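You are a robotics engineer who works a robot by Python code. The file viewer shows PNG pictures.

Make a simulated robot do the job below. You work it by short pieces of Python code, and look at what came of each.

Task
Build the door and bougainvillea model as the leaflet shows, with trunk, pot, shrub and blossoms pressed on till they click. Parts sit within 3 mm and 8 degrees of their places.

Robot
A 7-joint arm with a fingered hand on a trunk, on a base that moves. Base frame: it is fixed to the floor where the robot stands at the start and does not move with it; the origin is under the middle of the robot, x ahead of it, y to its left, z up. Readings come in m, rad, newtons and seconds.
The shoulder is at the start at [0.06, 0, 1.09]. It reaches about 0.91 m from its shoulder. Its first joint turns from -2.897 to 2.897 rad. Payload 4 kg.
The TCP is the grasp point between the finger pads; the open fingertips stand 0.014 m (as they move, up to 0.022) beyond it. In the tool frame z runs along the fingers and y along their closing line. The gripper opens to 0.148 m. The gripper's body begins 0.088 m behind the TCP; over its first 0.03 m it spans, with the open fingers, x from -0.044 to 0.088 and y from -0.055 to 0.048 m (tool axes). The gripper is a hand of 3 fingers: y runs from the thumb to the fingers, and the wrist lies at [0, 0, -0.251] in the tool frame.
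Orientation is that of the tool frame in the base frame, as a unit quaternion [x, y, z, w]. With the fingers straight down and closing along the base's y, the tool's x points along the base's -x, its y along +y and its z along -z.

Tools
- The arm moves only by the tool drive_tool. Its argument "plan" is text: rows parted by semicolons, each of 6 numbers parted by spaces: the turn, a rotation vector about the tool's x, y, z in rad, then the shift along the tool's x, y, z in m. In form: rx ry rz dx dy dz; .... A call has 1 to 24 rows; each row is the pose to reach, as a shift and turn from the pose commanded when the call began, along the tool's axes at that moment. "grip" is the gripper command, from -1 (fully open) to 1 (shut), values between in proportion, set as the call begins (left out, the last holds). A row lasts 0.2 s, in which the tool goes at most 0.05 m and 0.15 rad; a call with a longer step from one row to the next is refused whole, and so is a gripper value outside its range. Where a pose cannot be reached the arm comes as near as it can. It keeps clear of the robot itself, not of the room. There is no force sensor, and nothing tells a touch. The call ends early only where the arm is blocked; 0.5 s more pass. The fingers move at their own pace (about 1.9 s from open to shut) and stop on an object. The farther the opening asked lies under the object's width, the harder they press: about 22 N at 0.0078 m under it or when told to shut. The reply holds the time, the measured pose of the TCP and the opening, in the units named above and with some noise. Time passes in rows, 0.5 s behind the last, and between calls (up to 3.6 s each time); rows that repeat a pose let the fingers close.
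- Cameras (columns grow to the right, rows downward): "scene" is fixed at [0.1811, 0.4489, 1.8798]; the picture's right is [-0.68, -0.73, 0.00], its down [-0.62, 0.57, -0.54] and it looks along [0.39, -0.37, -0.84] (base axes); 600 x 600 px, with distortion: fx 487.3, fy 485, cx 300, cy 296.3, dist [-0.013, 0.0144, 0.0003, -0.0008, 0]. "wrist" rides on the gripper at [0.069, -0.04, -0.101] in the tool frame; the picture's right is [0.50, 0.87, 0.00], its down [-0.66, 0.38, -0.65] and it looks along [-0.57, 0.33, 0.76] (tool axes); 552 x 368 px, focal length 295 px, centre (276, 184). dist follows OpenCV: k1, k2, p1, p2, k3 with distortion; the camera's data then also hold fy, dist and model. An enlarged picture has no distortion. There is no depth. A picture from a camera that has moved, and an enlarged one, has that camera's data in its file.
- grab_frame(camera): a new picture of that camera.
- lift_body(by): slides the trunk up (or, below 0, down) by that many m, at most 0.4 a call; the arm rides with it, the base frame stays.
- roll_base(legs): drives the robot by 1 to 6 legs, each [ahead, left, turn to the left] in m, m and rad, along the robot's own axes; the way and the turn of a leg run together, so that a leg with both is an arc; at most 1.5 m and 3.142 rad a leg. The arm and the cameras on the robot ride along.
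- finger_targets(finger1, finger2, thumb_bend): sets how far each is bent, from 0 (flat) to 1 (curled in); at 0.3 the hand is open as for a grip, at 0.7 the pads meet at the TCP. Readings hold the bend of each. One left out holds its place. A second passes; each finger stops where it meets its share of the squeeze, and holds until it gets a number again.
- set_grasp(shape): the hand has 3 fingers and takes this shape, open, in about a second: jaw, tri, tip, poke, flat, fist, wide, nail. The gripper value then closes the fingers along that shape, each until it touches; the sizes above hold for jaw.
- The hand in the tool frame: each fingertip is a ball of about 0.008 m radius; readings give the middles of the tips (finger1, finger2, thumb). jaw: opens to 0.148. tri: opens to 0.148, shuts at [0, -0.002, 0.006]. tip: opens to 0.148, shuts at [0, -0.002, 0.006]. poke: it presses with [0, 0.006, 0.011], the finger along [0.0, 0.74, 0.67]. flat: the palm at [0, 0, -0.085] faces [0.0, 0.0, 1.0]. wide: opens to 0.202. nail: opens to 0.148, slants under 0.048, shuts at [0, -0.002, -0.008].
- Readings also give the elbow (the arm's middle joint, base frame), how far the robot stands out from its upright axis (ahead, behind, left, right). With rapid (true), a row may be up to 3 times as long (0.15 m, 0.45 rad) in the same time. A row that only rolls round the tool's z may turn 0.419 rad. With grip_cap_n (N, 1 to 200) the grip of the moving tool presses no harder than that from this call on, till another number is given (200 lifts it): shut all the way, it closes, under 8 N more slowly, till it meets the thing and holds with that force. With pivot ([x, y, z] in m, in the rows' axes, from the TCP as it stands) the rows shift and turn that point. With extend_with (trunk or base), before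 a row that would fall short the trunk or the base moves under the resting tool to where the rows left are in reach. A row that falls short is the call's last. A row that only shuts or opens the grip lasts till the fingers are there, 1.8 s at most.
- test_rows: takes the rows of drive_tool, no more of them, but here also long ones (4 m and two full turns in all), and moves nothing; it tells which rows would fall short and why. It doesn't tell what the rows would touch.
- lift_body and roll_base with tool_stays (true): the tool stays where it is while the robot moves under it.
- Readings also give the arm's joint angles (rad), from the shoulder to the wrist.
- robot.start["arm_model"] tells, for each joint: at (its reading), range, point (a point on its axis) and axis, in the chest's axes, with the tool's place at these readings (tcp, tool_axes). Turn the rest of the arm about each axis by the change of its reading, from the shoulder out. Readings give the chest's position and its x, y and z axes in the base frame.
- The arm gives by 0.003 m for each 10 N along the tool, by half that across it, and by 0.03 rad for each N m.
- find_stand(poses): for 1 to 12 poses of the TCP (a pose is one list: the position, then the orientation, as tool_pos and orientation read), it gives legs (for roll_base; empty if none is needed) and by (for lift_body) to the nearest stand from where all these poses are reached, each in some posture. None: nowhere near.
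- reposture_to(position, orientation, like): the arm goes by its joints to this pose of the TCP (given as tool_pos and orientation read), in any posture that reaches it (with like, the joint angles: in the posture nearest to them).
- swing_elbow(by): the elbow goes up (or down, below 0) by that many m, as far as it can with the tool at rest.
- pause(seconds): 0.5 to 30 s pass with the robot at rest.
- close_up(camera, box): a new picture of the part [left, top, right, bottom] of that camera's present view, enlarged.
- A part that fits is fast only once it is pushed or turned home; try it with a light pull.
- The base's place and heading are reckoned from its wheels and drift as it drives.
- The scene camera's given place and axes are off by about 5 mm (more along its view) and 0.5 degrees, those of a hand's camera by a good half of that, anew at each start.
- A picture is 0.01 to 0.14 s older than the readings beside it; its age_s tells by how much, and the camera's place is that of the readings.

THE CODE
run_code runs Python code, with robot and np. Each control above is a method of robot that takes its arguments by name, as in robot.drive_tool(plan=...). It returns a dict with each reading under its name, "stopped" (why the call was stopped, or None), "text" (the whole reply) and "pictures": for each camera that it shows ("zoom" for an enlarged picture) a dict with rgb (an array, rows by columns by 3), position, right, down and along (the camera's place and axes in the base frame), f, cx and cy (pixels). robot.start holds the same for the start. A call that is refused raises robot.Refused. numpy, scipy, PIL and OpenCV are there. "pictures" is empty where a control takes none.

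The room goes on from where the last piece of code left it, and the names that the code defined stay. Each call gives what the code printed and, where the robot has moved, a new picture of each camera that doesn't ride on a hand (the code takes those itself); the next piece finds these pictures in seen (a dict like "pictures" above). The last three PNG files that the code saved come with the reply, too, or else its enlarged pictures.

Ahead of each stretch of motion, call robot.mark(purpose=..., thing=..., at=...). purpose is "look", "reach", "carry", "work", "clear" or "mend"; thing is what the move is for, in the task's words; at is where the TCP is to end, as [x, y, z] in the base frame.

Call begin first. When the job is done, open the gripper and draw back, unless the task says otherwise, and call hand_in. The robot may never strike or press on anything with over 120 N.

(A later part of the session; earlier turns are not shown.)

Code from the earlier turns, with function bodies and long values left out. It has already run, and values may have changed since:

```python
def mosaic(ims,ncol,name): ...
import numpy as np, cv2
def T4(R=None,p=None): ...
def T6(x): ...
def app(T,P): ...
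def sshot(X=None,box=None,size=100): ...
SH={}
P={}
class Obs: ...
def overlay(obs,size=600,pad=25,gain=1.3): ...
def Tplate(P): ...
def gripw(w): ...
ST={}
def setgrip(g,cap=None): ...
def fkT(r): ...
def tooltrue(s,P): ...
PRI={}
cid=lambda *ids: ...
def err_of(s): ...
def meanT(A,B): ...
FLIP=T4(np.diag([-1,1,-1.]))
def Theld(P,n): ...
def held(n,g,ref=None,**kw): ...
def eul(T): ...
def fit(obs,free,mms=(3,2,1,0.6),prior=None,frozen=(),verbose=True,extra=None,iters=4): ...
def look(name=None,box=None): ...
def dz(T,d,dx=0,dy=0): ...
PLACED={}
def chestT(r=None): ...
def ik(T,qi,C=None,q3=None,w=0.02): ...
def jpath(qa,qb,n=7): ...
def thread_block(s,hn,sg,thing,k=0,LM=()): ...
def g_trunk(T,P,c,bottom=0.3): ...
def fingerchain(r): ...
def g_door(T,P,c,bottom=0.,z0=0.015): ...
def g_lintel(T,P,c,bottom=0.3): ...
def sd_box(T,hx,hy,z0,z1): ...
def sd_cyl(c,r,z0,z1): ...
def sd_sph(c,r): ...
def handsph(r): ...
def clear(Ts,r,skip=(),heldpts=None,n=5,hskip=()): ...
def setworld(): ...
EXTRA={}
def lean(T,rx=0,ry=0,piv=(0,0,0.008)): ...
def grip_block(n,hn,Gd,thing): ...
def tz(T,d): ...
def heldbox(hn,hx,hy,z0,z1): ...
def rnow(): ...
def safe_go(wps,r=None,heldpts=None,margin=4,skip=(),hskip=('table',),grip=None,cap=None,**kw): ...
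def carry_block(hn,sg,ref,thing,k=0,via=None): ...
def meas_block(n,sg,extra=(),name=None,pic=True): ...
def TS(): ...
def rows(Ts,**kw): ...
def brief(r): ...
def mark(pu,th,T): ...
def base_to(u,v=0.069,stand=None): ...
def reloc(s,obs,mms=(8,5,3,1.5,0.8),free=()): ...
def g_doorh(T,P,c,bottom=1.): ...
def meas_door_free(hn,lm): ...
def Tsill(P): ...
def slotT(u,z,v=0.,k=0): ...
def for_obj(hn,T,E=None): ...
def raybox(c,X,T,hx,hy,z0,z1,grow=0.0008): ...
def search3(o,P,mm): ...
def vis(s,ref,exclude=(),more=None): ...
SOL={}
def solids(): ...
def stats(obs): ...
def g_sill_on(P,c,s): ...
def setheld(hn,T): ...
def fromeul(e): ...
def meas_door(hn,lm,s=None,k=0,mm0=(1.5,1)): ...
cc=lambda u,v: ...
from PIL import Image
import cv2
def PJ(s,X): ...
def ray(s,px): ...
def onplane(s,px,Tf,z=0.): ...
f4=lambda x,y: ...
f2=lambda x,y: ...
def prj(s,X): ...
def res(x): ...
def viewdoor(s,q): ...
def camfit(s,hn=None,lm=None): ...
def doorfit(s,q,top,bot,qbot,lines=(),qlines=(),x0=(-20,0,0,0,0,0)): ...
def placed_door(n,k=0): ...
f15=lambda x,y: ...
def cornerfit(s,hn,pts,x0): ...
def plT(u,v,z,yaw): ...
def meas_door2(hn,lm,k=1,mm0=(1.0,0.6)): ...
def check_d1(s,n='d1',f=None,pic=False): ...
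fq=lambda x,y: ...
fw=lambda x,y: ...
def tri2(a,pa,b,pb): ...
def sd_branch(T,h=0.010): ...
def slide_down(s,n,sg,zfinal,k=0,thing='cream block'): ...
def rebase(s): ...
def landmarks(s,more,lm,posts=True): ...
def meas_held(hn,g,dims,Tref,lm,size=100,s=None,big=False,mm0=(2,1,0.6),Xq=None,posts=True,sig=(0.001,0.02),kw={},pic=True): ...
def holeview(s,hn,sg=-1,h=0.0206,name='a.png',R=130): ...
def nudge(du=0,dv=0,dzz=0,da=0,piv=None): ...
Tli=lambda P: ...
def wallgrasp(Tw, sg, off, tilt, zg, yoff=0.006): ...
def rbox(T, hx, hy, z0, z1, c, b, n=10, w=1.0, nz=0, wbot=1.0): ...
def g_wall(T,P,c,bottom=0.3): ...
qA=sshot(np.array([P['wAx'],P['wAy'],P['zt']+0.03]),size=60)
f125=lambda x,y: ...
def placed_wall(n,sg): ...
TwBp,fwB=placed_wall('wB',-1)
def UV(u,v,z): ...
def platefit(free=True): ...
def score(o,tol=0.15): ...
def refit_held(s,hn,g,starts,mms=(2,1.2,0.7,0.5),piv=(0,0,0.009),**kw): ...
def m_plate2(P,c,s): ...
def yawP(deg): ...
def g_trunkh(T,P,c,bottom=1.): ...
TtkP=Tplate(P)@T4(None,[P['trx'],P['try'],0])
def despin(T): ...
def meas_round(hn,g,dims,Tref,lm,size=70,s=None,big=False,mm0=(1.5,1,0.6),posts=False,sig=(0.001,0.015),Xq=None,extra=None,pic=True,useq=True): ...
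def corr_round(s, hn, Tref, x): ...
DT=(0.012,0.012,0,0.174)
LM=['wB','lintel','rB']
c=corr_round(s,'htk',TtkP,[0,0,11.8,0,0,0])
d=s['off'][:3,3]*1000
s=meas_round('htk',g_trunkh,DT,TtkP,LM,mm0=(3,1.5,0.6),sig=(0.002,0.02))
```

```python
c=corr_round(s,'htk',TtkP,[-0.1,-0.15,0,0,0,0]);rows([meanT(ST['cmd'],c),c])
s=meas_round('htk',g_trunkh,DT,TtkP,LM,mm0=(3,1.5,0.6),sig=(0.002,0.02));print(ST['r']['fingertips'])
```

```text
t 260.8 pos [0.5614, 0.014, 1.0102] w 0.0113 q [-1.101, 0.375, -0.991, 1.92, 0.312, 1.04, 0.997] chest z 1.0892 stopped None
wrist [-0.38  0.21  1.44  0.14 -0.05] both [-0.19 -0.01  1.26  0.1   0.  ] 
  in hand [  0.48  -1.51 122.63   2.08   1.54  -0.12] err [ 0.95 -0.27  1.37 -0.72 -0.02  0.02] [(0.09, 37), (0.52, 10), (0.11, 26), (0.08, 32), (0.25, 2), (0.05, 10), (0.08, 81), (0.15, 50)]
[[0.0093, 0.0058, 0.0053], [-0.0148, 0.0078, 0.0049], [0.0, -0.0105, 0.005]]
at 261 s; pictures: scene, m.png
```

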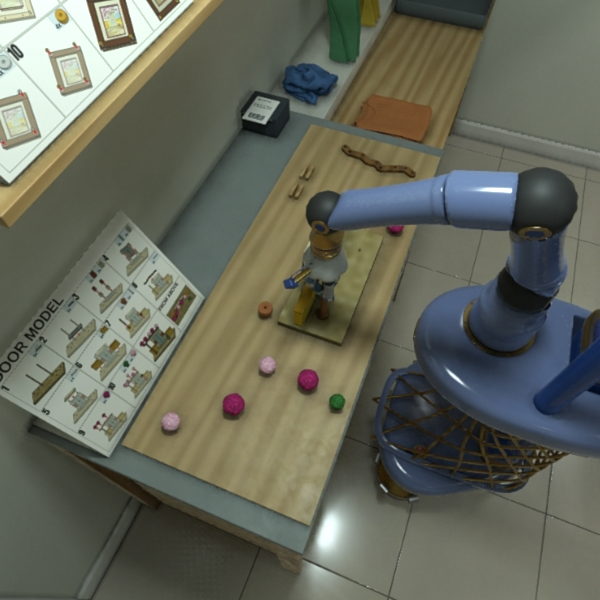

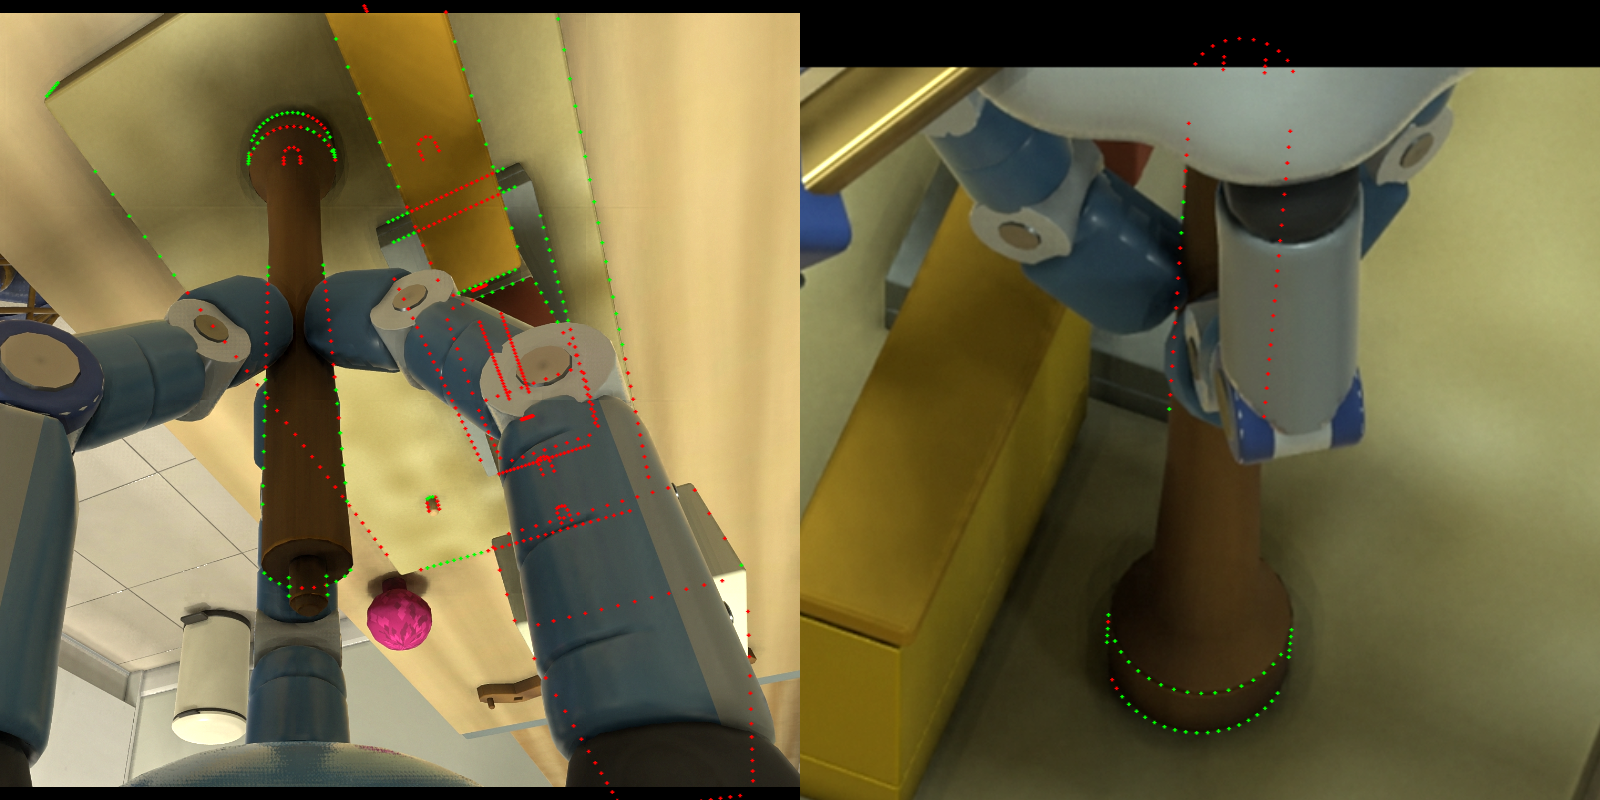

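```python
N0=ST['cmd'].copy()
rows([dz(N0,-0.002),dz(N0,-0.004),dz(N0,-0.006)])
s=meas_round('htk',g_trunkh,DT,TtkP,LM,mm0=(3,1.5,0.6),sig=(0.003,0.02),big=True);print(ST['r']['fingertips'])
```

```text
t 261.5 pos [0.5614, 0.0134, 1.0085] w 0.0122 q [-1.1, 0.377, -0.988, 1.923, 0.314, 1.033, 0.995] chest z 1.0893 stopped None
wrist [-0.39  0.23  1.37  0.16  0.02] both [-0.22 -0.02  1.28  0.1   0.06] 
  in hand [ -0.03  -1.52 121.57   2.16   1.33  -0.12] err [ 0.84 -0.18 -3.59 -0.75  0.21 -0.  ] [(0.07, 37), (0.48, 10), (0.07, 26), (0.09, 32), (0.16, 3), (0.08, 10), (0.07, 82), (0.13, 49)]
[[0.0093, 0.0058, 0.0053], [-0.0148, 0.0078, 0.0049], [0.0004, -0.0107, 0.004]]
at 262 s; pictures: scene, m.png
```

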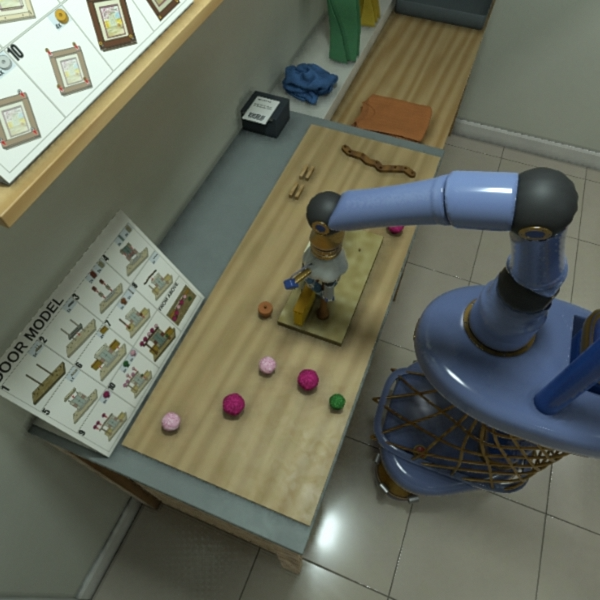

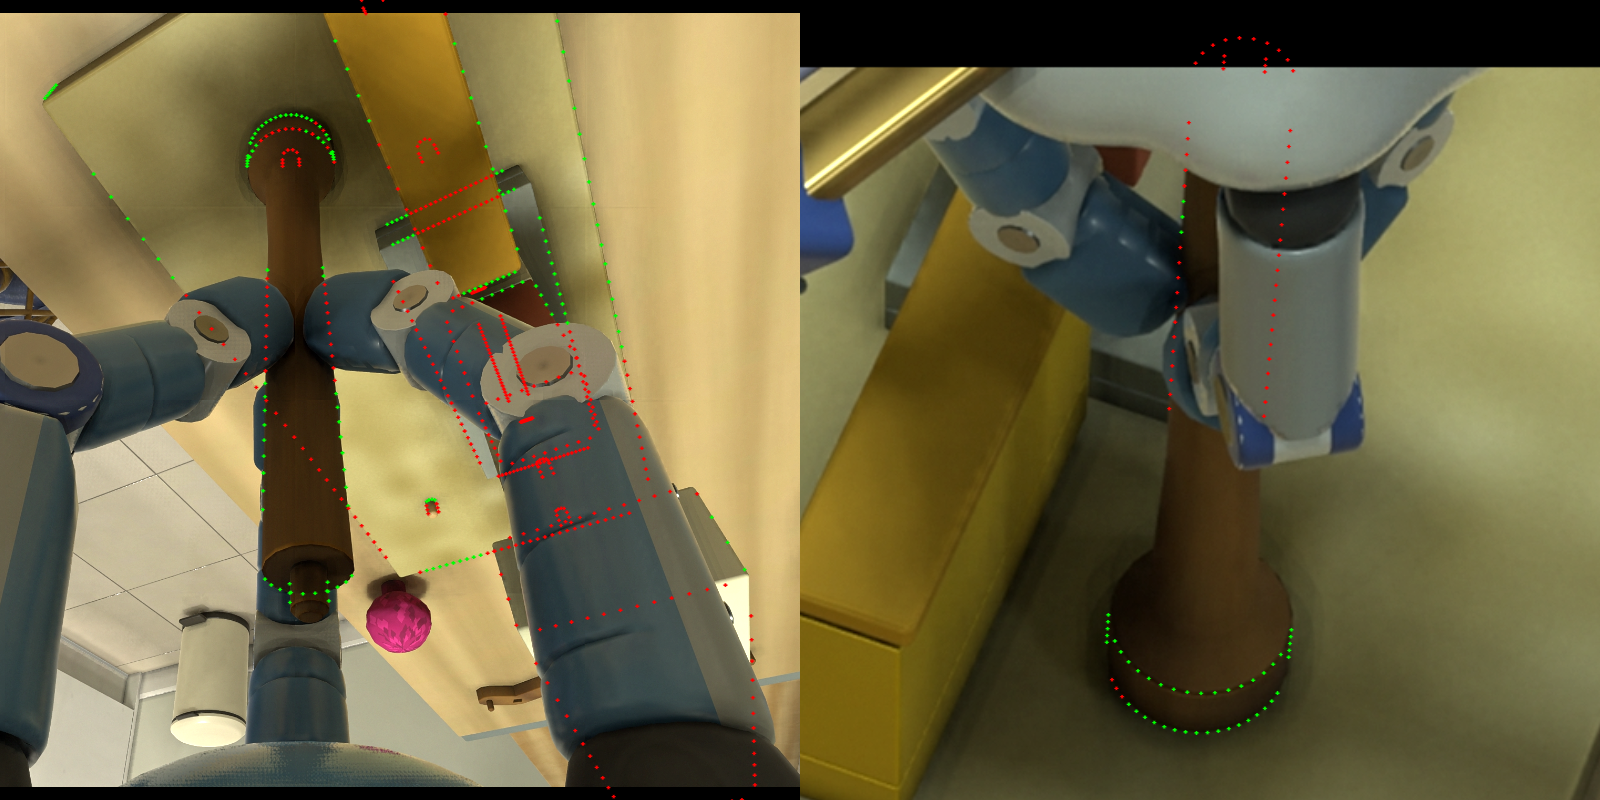

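```python
names=[k for k in SH if k.startswith('w') and k[1:].isdigit()][-8:]
for k in names: print(k,np.round(tooltrue(SH[k],P)[:3,3],3))
t=SH[[k for k in names if abs(tooltrue(SH[k],P)[2,3]-0.989)<0.004][0]]
P.update(zx=P['tkx'],zy=P['tky'],zz=P['zt'],zrx=0.,zry=0.)
ft=lambda P,c,s:g_trunkh(T6(np.array([P['zx'],P['zy'],P['zz'],P['zrx'],P['zry'],0])),P,c)
sv={k:P[k] for k in cid(t['id'])}
ol=landmarks(t,None,['wA','lintel','rA','cC'],posts=True);o1=Obs(vis(t,t),ft);o2=Obs(qA,ft);o3=Obs(vis(SH['w122'],SH['w122']),ft)
fit(ol,cid(t['id']),mms=(1.5,0.8),prior=PRI,verbose=False)
fit([o1],['zx','zy','zz'],mms=(1.5,1,0.6),verbose=False);print((np.array([P['zx']-P['tkx'],P['zy']-P['tky'],P['zz']-P['zt']])*1000).round(2),stats([o1]))
fit(ol+[o1,o2],cid(t['id'])+['zx','zy','zz'],mms=(1.5,1,0.6),prior=PRI,verbose=False);print((np.array([P['zx']-P['tkx'],P['zy']-P['tky'],P['zz']-P['zt']])*1000).round(2),stats([o1,o2]))
mosaic([overlay([o1],size=800),overlay([o2],size=800)],2,'m.png')
q=sshot(TtkP[:3,3],size=30);Image.fromarray(np.clip((q['rgb']/110.)**0.7*255,0,255).astype(np.uint8)).save('a.png')
```

```text
w132 [ 0.702 -0.202  0.94 ]
w133 [ 0.863 -0.119  0.989]
w134 [ 0.855 -0.122  1.026]
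w135 [0.565 0.015 1.023]
w136 [0.564 0.015 1.021]
w137 [0.563 0.016 1.015]
w138 [0.563 0.015 1.01 ]
w139 [0.563 0.015 1.009]
[-0.31  0.6   0.87] [(0.04, 101)]
[-0.51  0.37  0.62] [(0.04, 101), (0.04, 46)]
at 262 s; pictures: m.png, a.png
```

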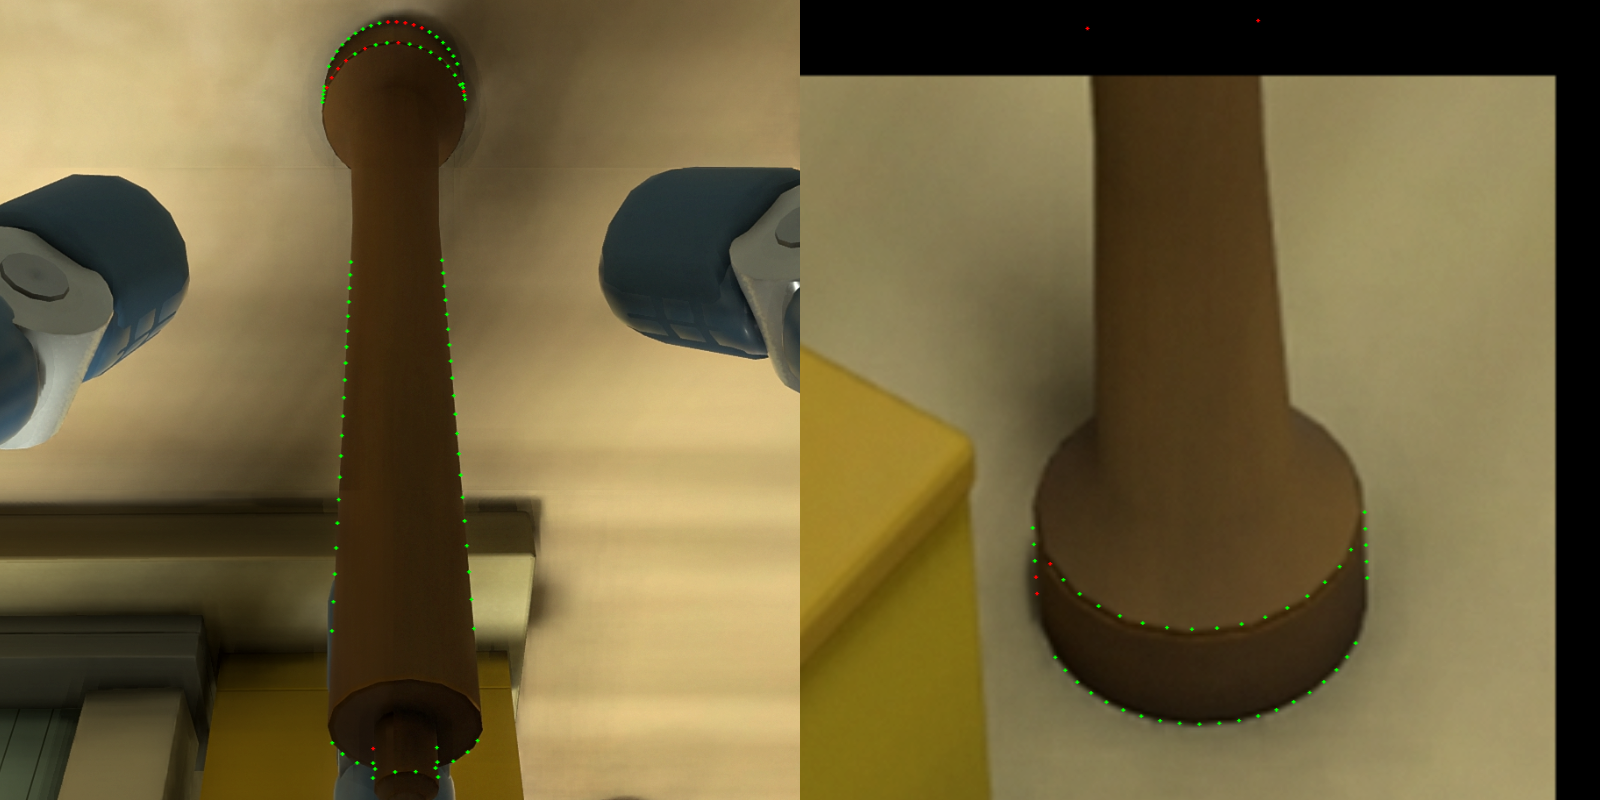

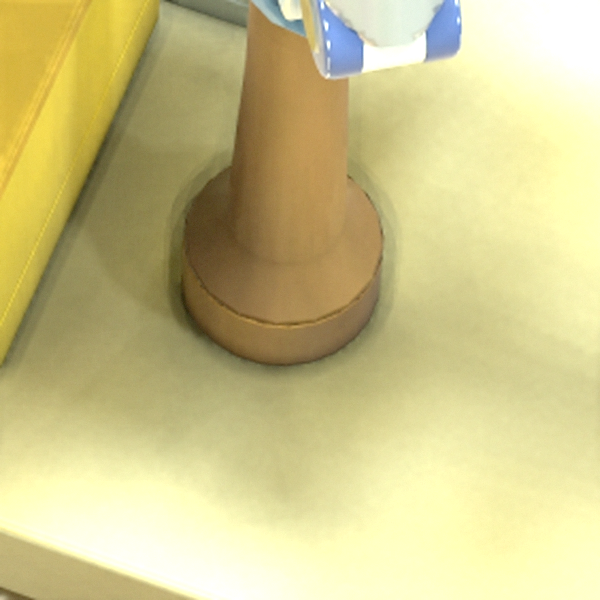

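```python
P.update(sv)
rows([dz(N0,-0.002),dz(N0,0.001),dz(N0,0.0032)])
s=meas_round('htk',g_trunkh,DT,TtkP,LM,mm0=(3,1.5,0.6),sig=(0.003,0.02),big=True);print(ST['r']['fingertips'])
```

```text
t 262.5 pos [0.5601, 0.0125, 1.0125] w 0.012 q [-1.103, 0.37, -0.99, 1.915, 0.307, 1.049, 1.002] chest z 1.0889 stopped None
wrist [-0.05  0.18  4.35  0.26 -0.4 ] both [ 0.06  0.07  4.19  0.26 -0.31] 
  in hand [  0.22  -0.61 122.39   1.64   1.48  -0.12] err [ 1.09 -0.74  1.89 -0.63  0.01  0.05] [(0.09, 38), (0.43, 10), (0.13, 26), (0.07, 33), (0.26, 2), (0.05, 11), (0.05, 81), (0.25, 48)]
[[0.0093, 0.0058, 0.0053], [-0.0148, 0.0078, 0.0049], [-0.0003, -0.0102, 0.0049]]
at 262 s; pictures: scene, m.png
```

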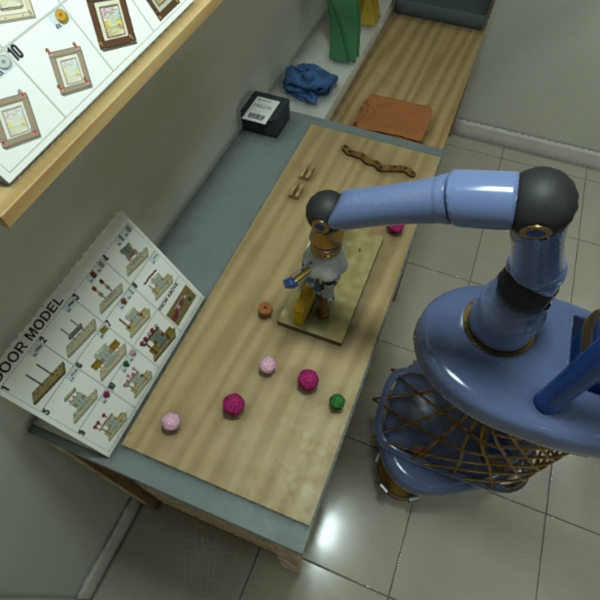

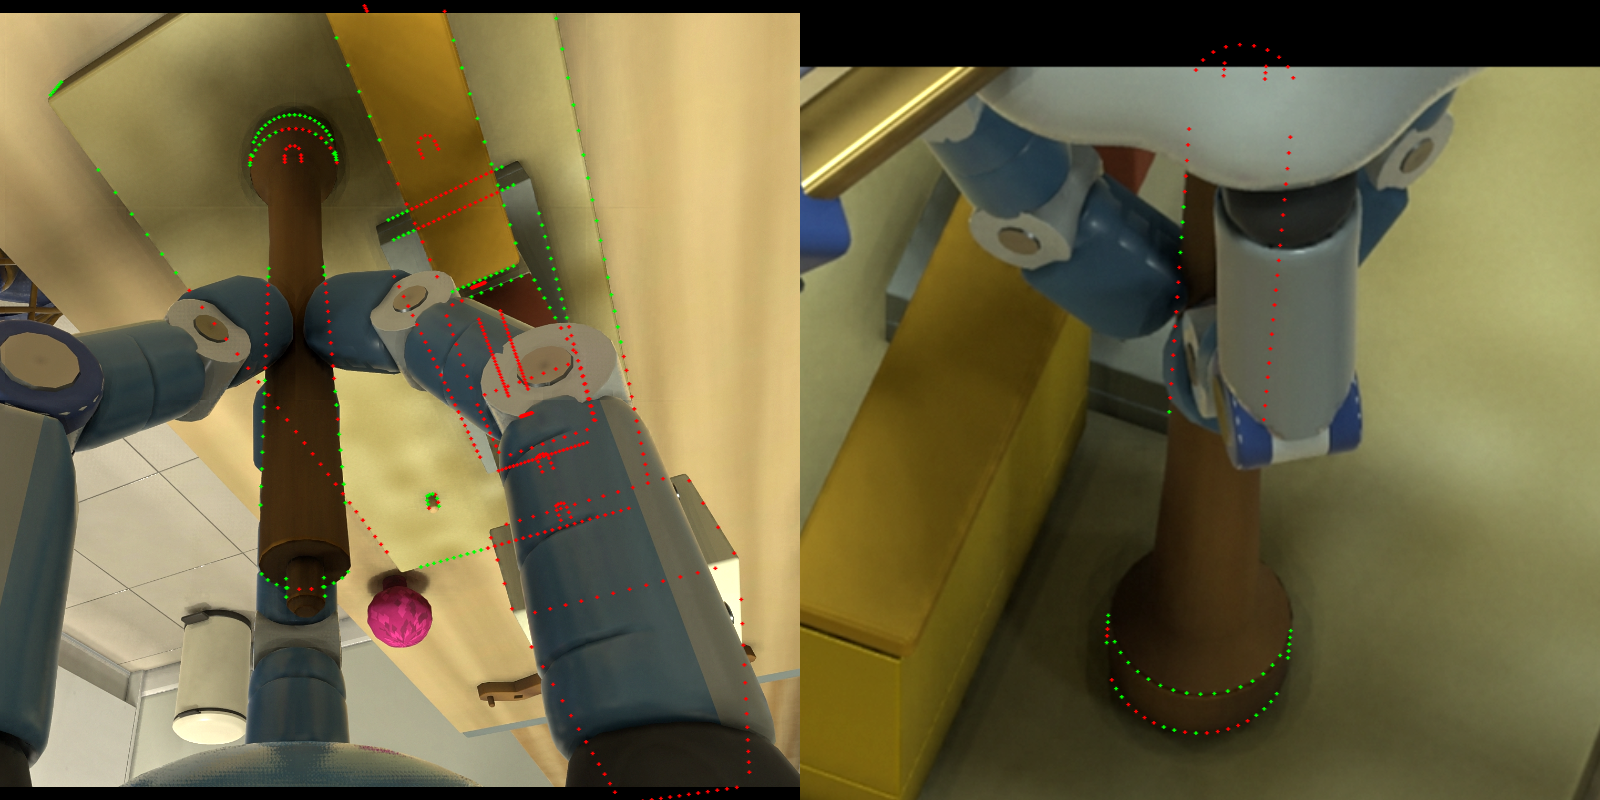

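```python
c=corr_round(s,'htk',TtkP,[-0.1,0,1.3,0,0,0]);N0=c.copy()
mark('work','trunk',N0)
rows([dz(N0,0.006),dz(N0,0.009),dz(N0,0.006),dz(N0,0.002),dz(N0,-0.003),dz(N0,-0.008),dz(N0,-0.0125)])
s=meas_round('htk',g_trunkh,DT,TtkP,LM,mm0=(4,3,1.5,0.6),sig=(0.005,0.02),big=True);print(ST['r']['fingertips'])
```

```text
t 264.1 pos [0.5621, 0.0143, 1.0084] w 0.0135 q [-1.082, 0.38, -0.974, 1.92, 0.326, 1.031, 0.986] chest z 1.0904 stopped None
wrist [-0.43  0.23  1.34  0.08 -0.01] both [-0.26 -0.03  1.32 -0.01 -0.04] 
  in hand [ -1.23  -0.49 120.3    1.65   0.95  -0.12] err [ 1.23 -0.82 -8.54 -0.66  0.51  0.06] [(0.09, 35), (0.37, 10), (0.07, 25), (0.09, 30), (0.19, 2), (0.05, 8), (0.08, 80), (0.12, 48)]
[[0.0092, 0.0052, 0.0037], [-0.0148, 0.0075, 0.0039], [-0.0004, -0.0095, 0.0043]]
at 264 s; pictures: scene, m.png
```

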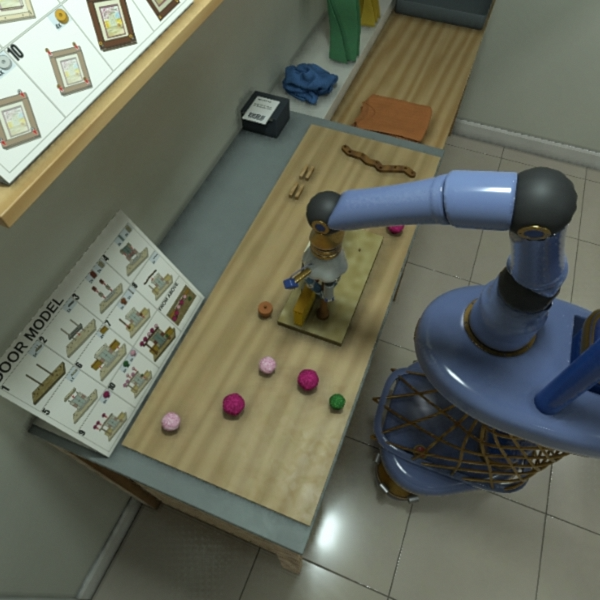

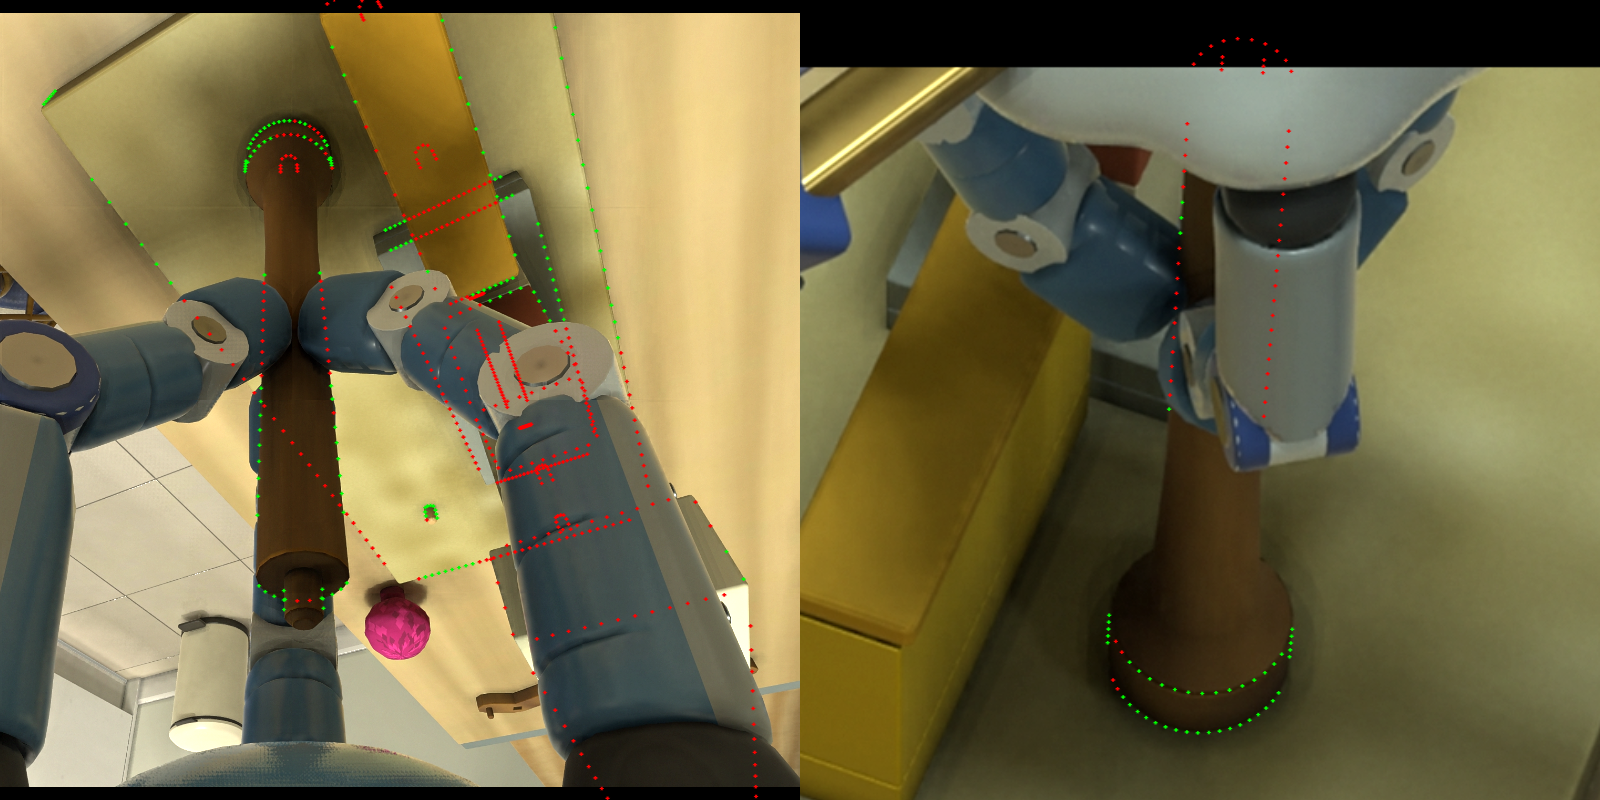

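```python
rows([dz(N0,-0.007),dz(N0,-0.003),dz(N0,-0.001)])
s=meas_round('htk',g_trunkh,DT,TtkP,LM,mm0=(3,1.5,0.6),sig=(0.003,0.02),big=True,pic=False)
rows([dz(N0,0.0003)])
s=meas_round('htk',g_trunkh,DT,TtkP,LM,mm0=(2,1.0,0.6),sig=(0.002,0.02))
```

```text
t 265.0 pos [0.5622, 0.0142, 1.0101] w 0.0127 q [-1.086, 0.374, -0.976, 1.918, 0.318, 1.042, 0.991] chest z 1.0897 stopped None
wrist [-0.37  0.16  1.5   0.06 -0.08] both [-0.22 -0.04  1.3   0.06 -0.01] 
  in hand [ -0.57  -0.52 121.91   1.55   1.33  -0.12] err [ 1.47 -0.83  1.36 -0.59  0.2   0.01] [(0.1, 36), (0.32, 10), (0.1, 25), (0.09, 31), (0.28, 1), (0.04, 8), (0.07, 82), (0.11, 50)]
t 265.2 pos [0.5619, 0.014, 1.0103] w 0.0124 q [-1.087, 0.372, -0.977, 1.92, 0.316, 1.042, 0.993] chest z 1.0898 stopped None
wrist [-0.37  0.16  1.46  0.12 -0.08] both [-0.22 -0.03  1.35  0.08 -0.05] 
  in hand [ -0.34  -0.44 121.96   1.49   1.36  -0.12] err [ 1.36 -0.87  2.57 -0.56  0.16  0.05] [(0.1, 36), (0.45, 10), (0.1, 25), (0.09, 31), (0.32, 1), (0.04, 8), (0.07, 81), (0.12, 49)]
at 265 s; pictures: scene, m.png
```

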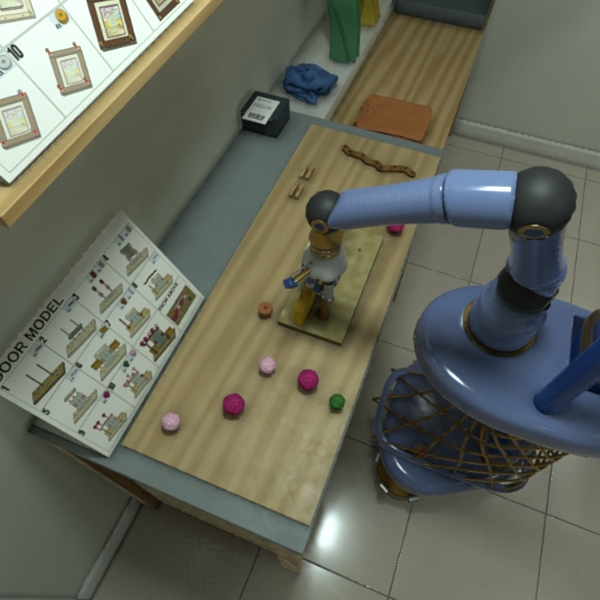

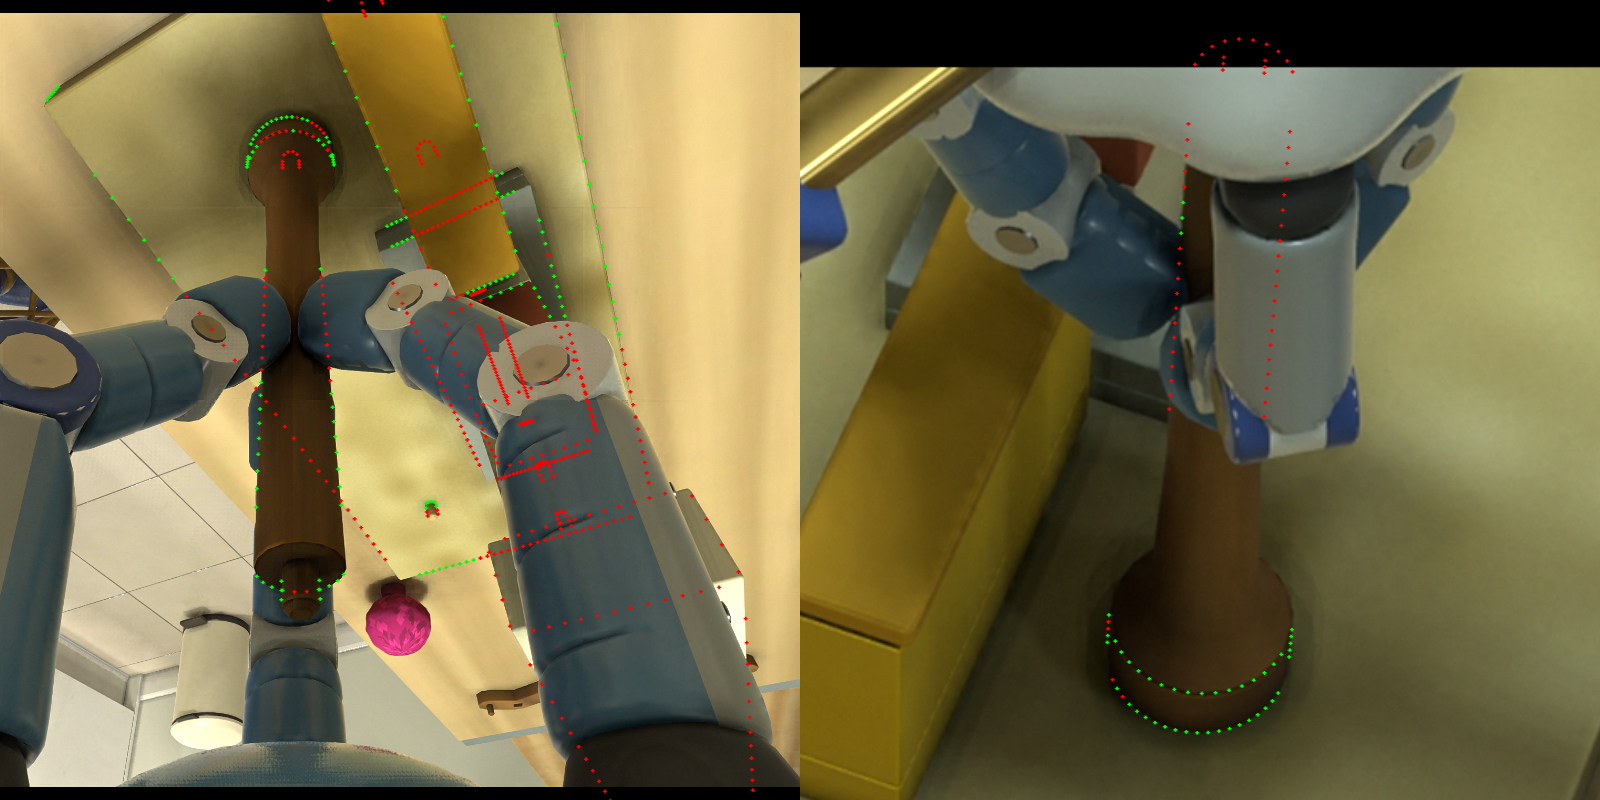

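```python
print(ST['r']['t'],(ST['cmd'][2,3]-N0[2,3])*1000)
s=meas_round('htk',g_trunkh,DT,TtkP,LM,mm0=(1.0,0.6),sig=(0.001,0.01))
```

```text
265.2 0.29999999999996696
wrist [-0.37  0.17  1.45  0.13 -0.05] both [-0.25 -0.    1.37  0.09 -0.04] 
  in hand [ -0.3   -0.44 121.96   1.49   1.37  -0.12] err [ 1.35 -0.87  2.55 -0.56  0.17  0.04] [(0.1, 36), (0.4, 10), (0.1, 25), (0.11, 31), (0.31, 1), (0.04, 8), (0.07, 81), (0.13, 49)]
at 265 s; pictures: m.png
```

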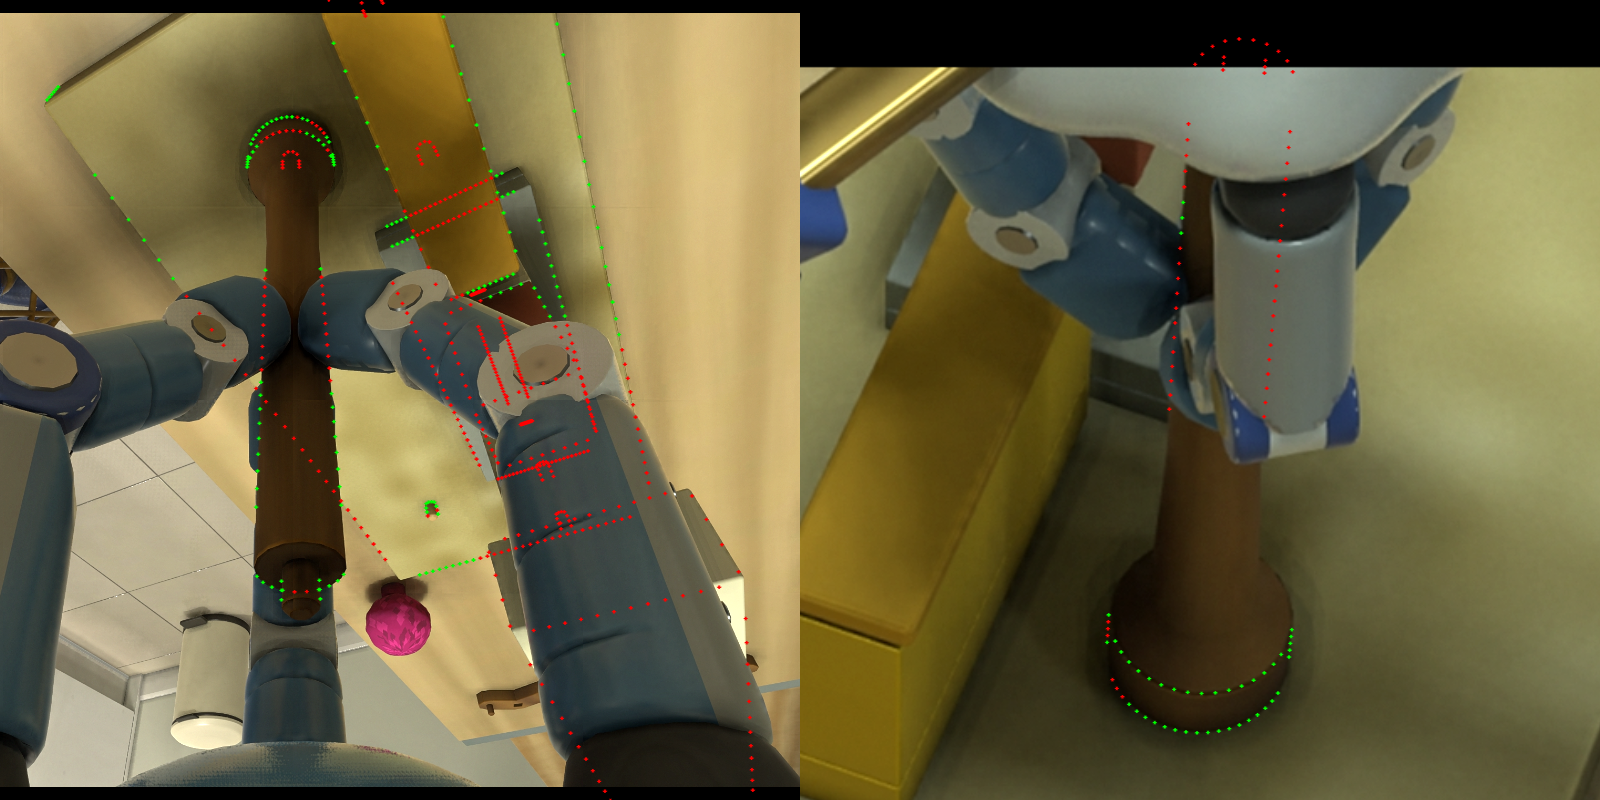

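```python
rows([dz(N0,0.0013)])
s=meas_round('htk',g_trunkh,DT,TtkP,LM,mm0=(2,1.0,0.6),sig=(0.002,0.02))
q_=s['q'];op=[Obs(vis(q_,s,('wB',)),fwB)];sv={k:P[k] for k in ('wBpz','wBpv')};fit(op,['wBpz','wBpv'],mms=(1.5,0.8,0.5));P.update(sv)
```

```text
t 265.5 pos [0.562, 0.0141, 1.0105] w 0.0123 q [-1.086, 0.372, -0.977, 1.918, 0.316, 1.044, 0.993] chest z 1.0898 stopped None
wrist [-0.39  0.19  1.5   0.12 -0.06] both [-0.22 -0.03  1.3   0.11  0.01] 
  in hand [ -0.31  -0.41 122.25   1.5    1.41  -0.12] err [ 1.31 -0.87  3.32 -0.54  0.18  0.03] [(0.11, 36), (0.3, 10), (0.08, 25), (0.08, 30), (0.29, 1), (0.03, 8), (0.08, 79), (0.11, 50)]
wBpz=0.13(0.10)  wBpv=-0.21(0.03)
med|res| mm, n: [(0.07, 82)]
at 266 s; pictures: scene, m.png
```

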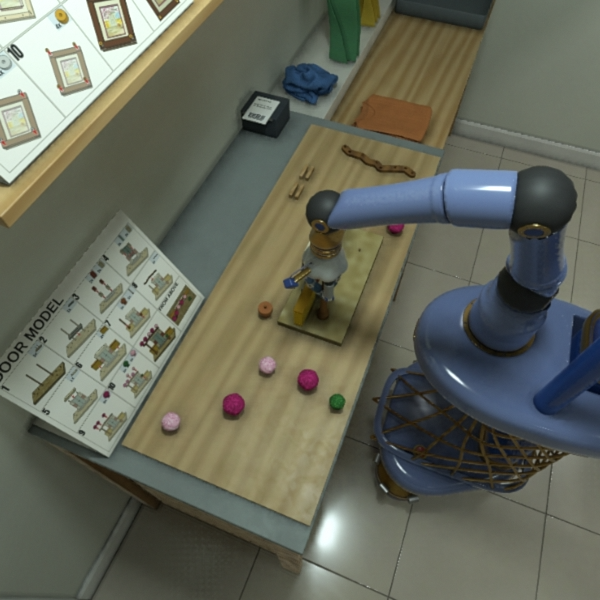

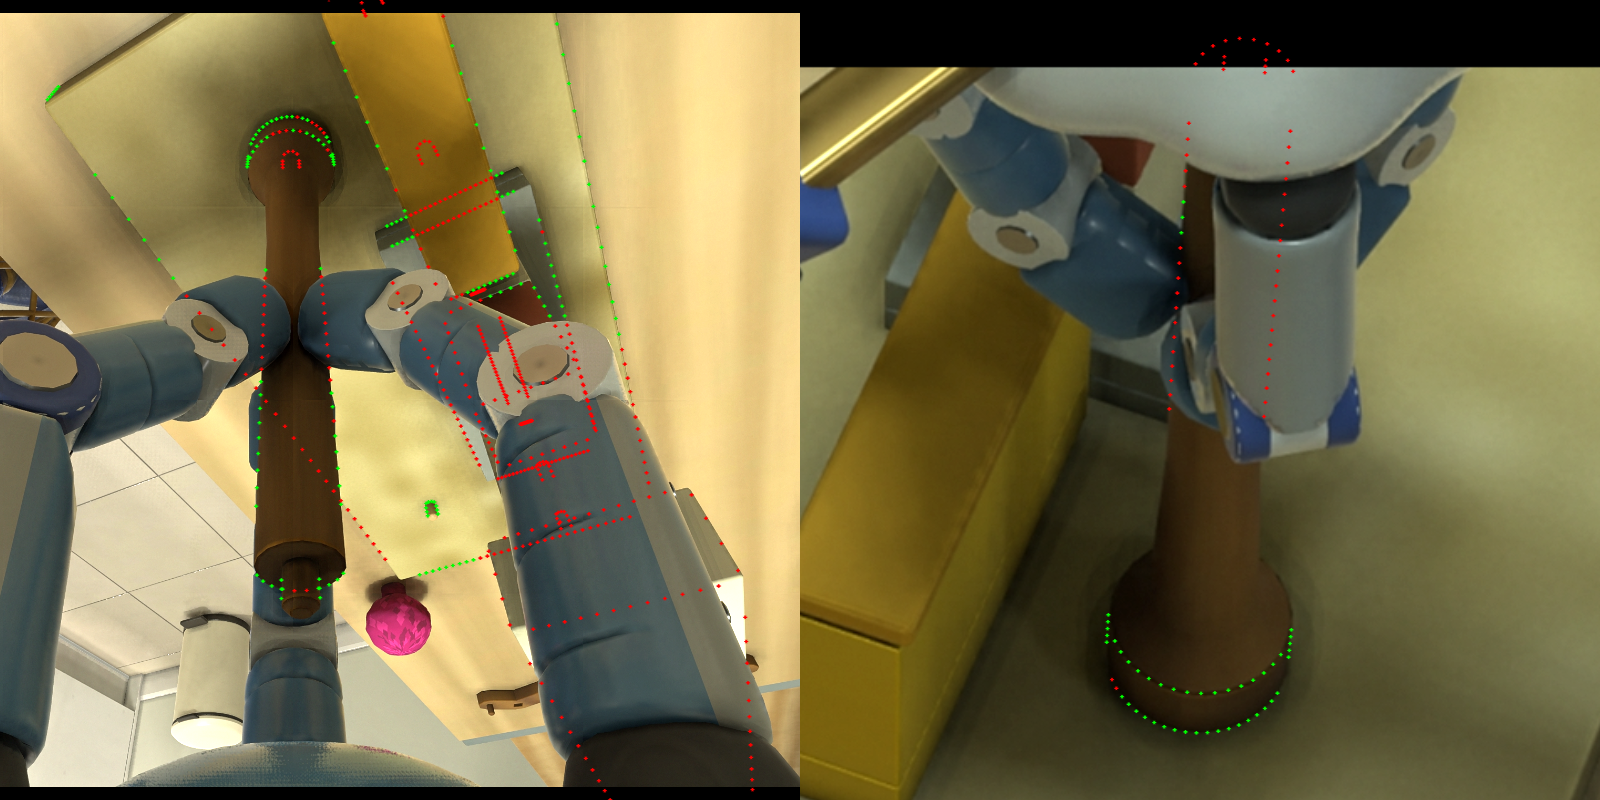

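```python
mark('clear','trunk',dz(N0,0.08))
rows([dz(N0,-0.0003)]);setgrip(gripw(0.05))
P.update(tkpu=0.,tkpv=0.,tkpz=0.0013,tkprx=0.,tkpry=0.)
Ttkp=lambda P:Tplate(P)@T6(np.array([P['trx']+P['tkpu'],P['try']+P['tkpv'],P['tkpz'],P['tkprx'],P['tkpry'],0]))
ftk=lambda P,c,s:g_trunkh(Ttkp(P),P,c)
PLACED['trunk']=(Ttkp,ftk);SOL['trunk']=lambda:(Ttkp(P),0.008,0.008,0,0.174);SOL['trunkb']=lambda:(Ttkp(P),0.013,0.013,0,0.015)
c_=Ttkp(P)[:3,3];EXTRA['trunk']=sd_cyl(list(c_[:2]),0.0078,c_[2],c_[2]+0.165);EXTRA['trunkpin']=sd_cyl(list(c_[:2]),0.003,c_[2],c_[2]+0.174);EXTRA['trunkb']=sd_cyl(list(c_[:2]),0.015,c_[2],c_[2]+0.018);setworld()
def check_trunk(s,pic=True):
    q=sshot(app(Ttkp(P),np.array([0,0,0.08])),size=90);ol=landmarks(s,None,['wB','lintel','rB'],posts=False)
    o=[Obs(vis(s,s,('trunk','trunkb')),ftk),Obs(vis(q,s,('trunk','trunkb')),ftk)];fr=['tkpu','tkpv','tkpz','tkprx','tkpry']
    fit(ol,cid(s['id']),mms=(2,1,0.6),prior=PRI,verbose=False);fit(ol+o,cid(s['id'])+fr,mms=(1.5,0.8,0.5),prior=PRI,verbose=False)
    print('trunk',[round(float(P[k])*1000,2) for k in fr[:3]],np.degrees([P[k] for k in fr[3:]]).round(2),stats(o))
    if pic: mosaic([overlay(o[:1],size=700),overlay(o[1:],size=700)],2,'m.png')
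s=look();check_trunk(s)
qp=sshot(np.array([P['potx'],P['poty'],P['zt']+0.015]),size=34);Image.fromarray(cv2.resize(np.clip((qp['rgb']/150.)**0.7*255,0,255).astype(np.uint8),None,fx=1.5,fy=1.5,interpolation=cv2.INTER_CUBIC)).save('a.png')
t=SH['wleft1'];Image.fromarray(cv2.resize(np.clip((t['rgb'][500:760,240:500]/170.)**0.7*255,0,255).astype(np.uint8),None,fx=3,fy=3,interpolation=cv2.INTER_CUBIC)).save('b.png')
```

```text
t 265.9 pos [0.562, 0.014, 1.0104] w 0.0123 q [-1.087, 0.37, -0.977, 1.92, 0.316, 1.04, 0.993] chest z 1.0899 stopped None
t 267.3 pos [0.5611, 0.0125, 1.0096] w 0.0508 q [-1.087, 0.37, -0.977, 1.922, 0.314, 1.042, 0.993] chest z 1.0899 stopped None
[[0.0286, 0.0167, 0.0057], [-0.0304, 0.018, 0.006], [0.0006, -0.0321, 0.0063]] [0.56, 0.56, 0.56]
trunk [-0.24, -0.03, 1.17] [0.06 0.04] [(0.04, 100), (0.14, 59)]
at 267 s; pictures: scene, m.png, a.png, b.png
```

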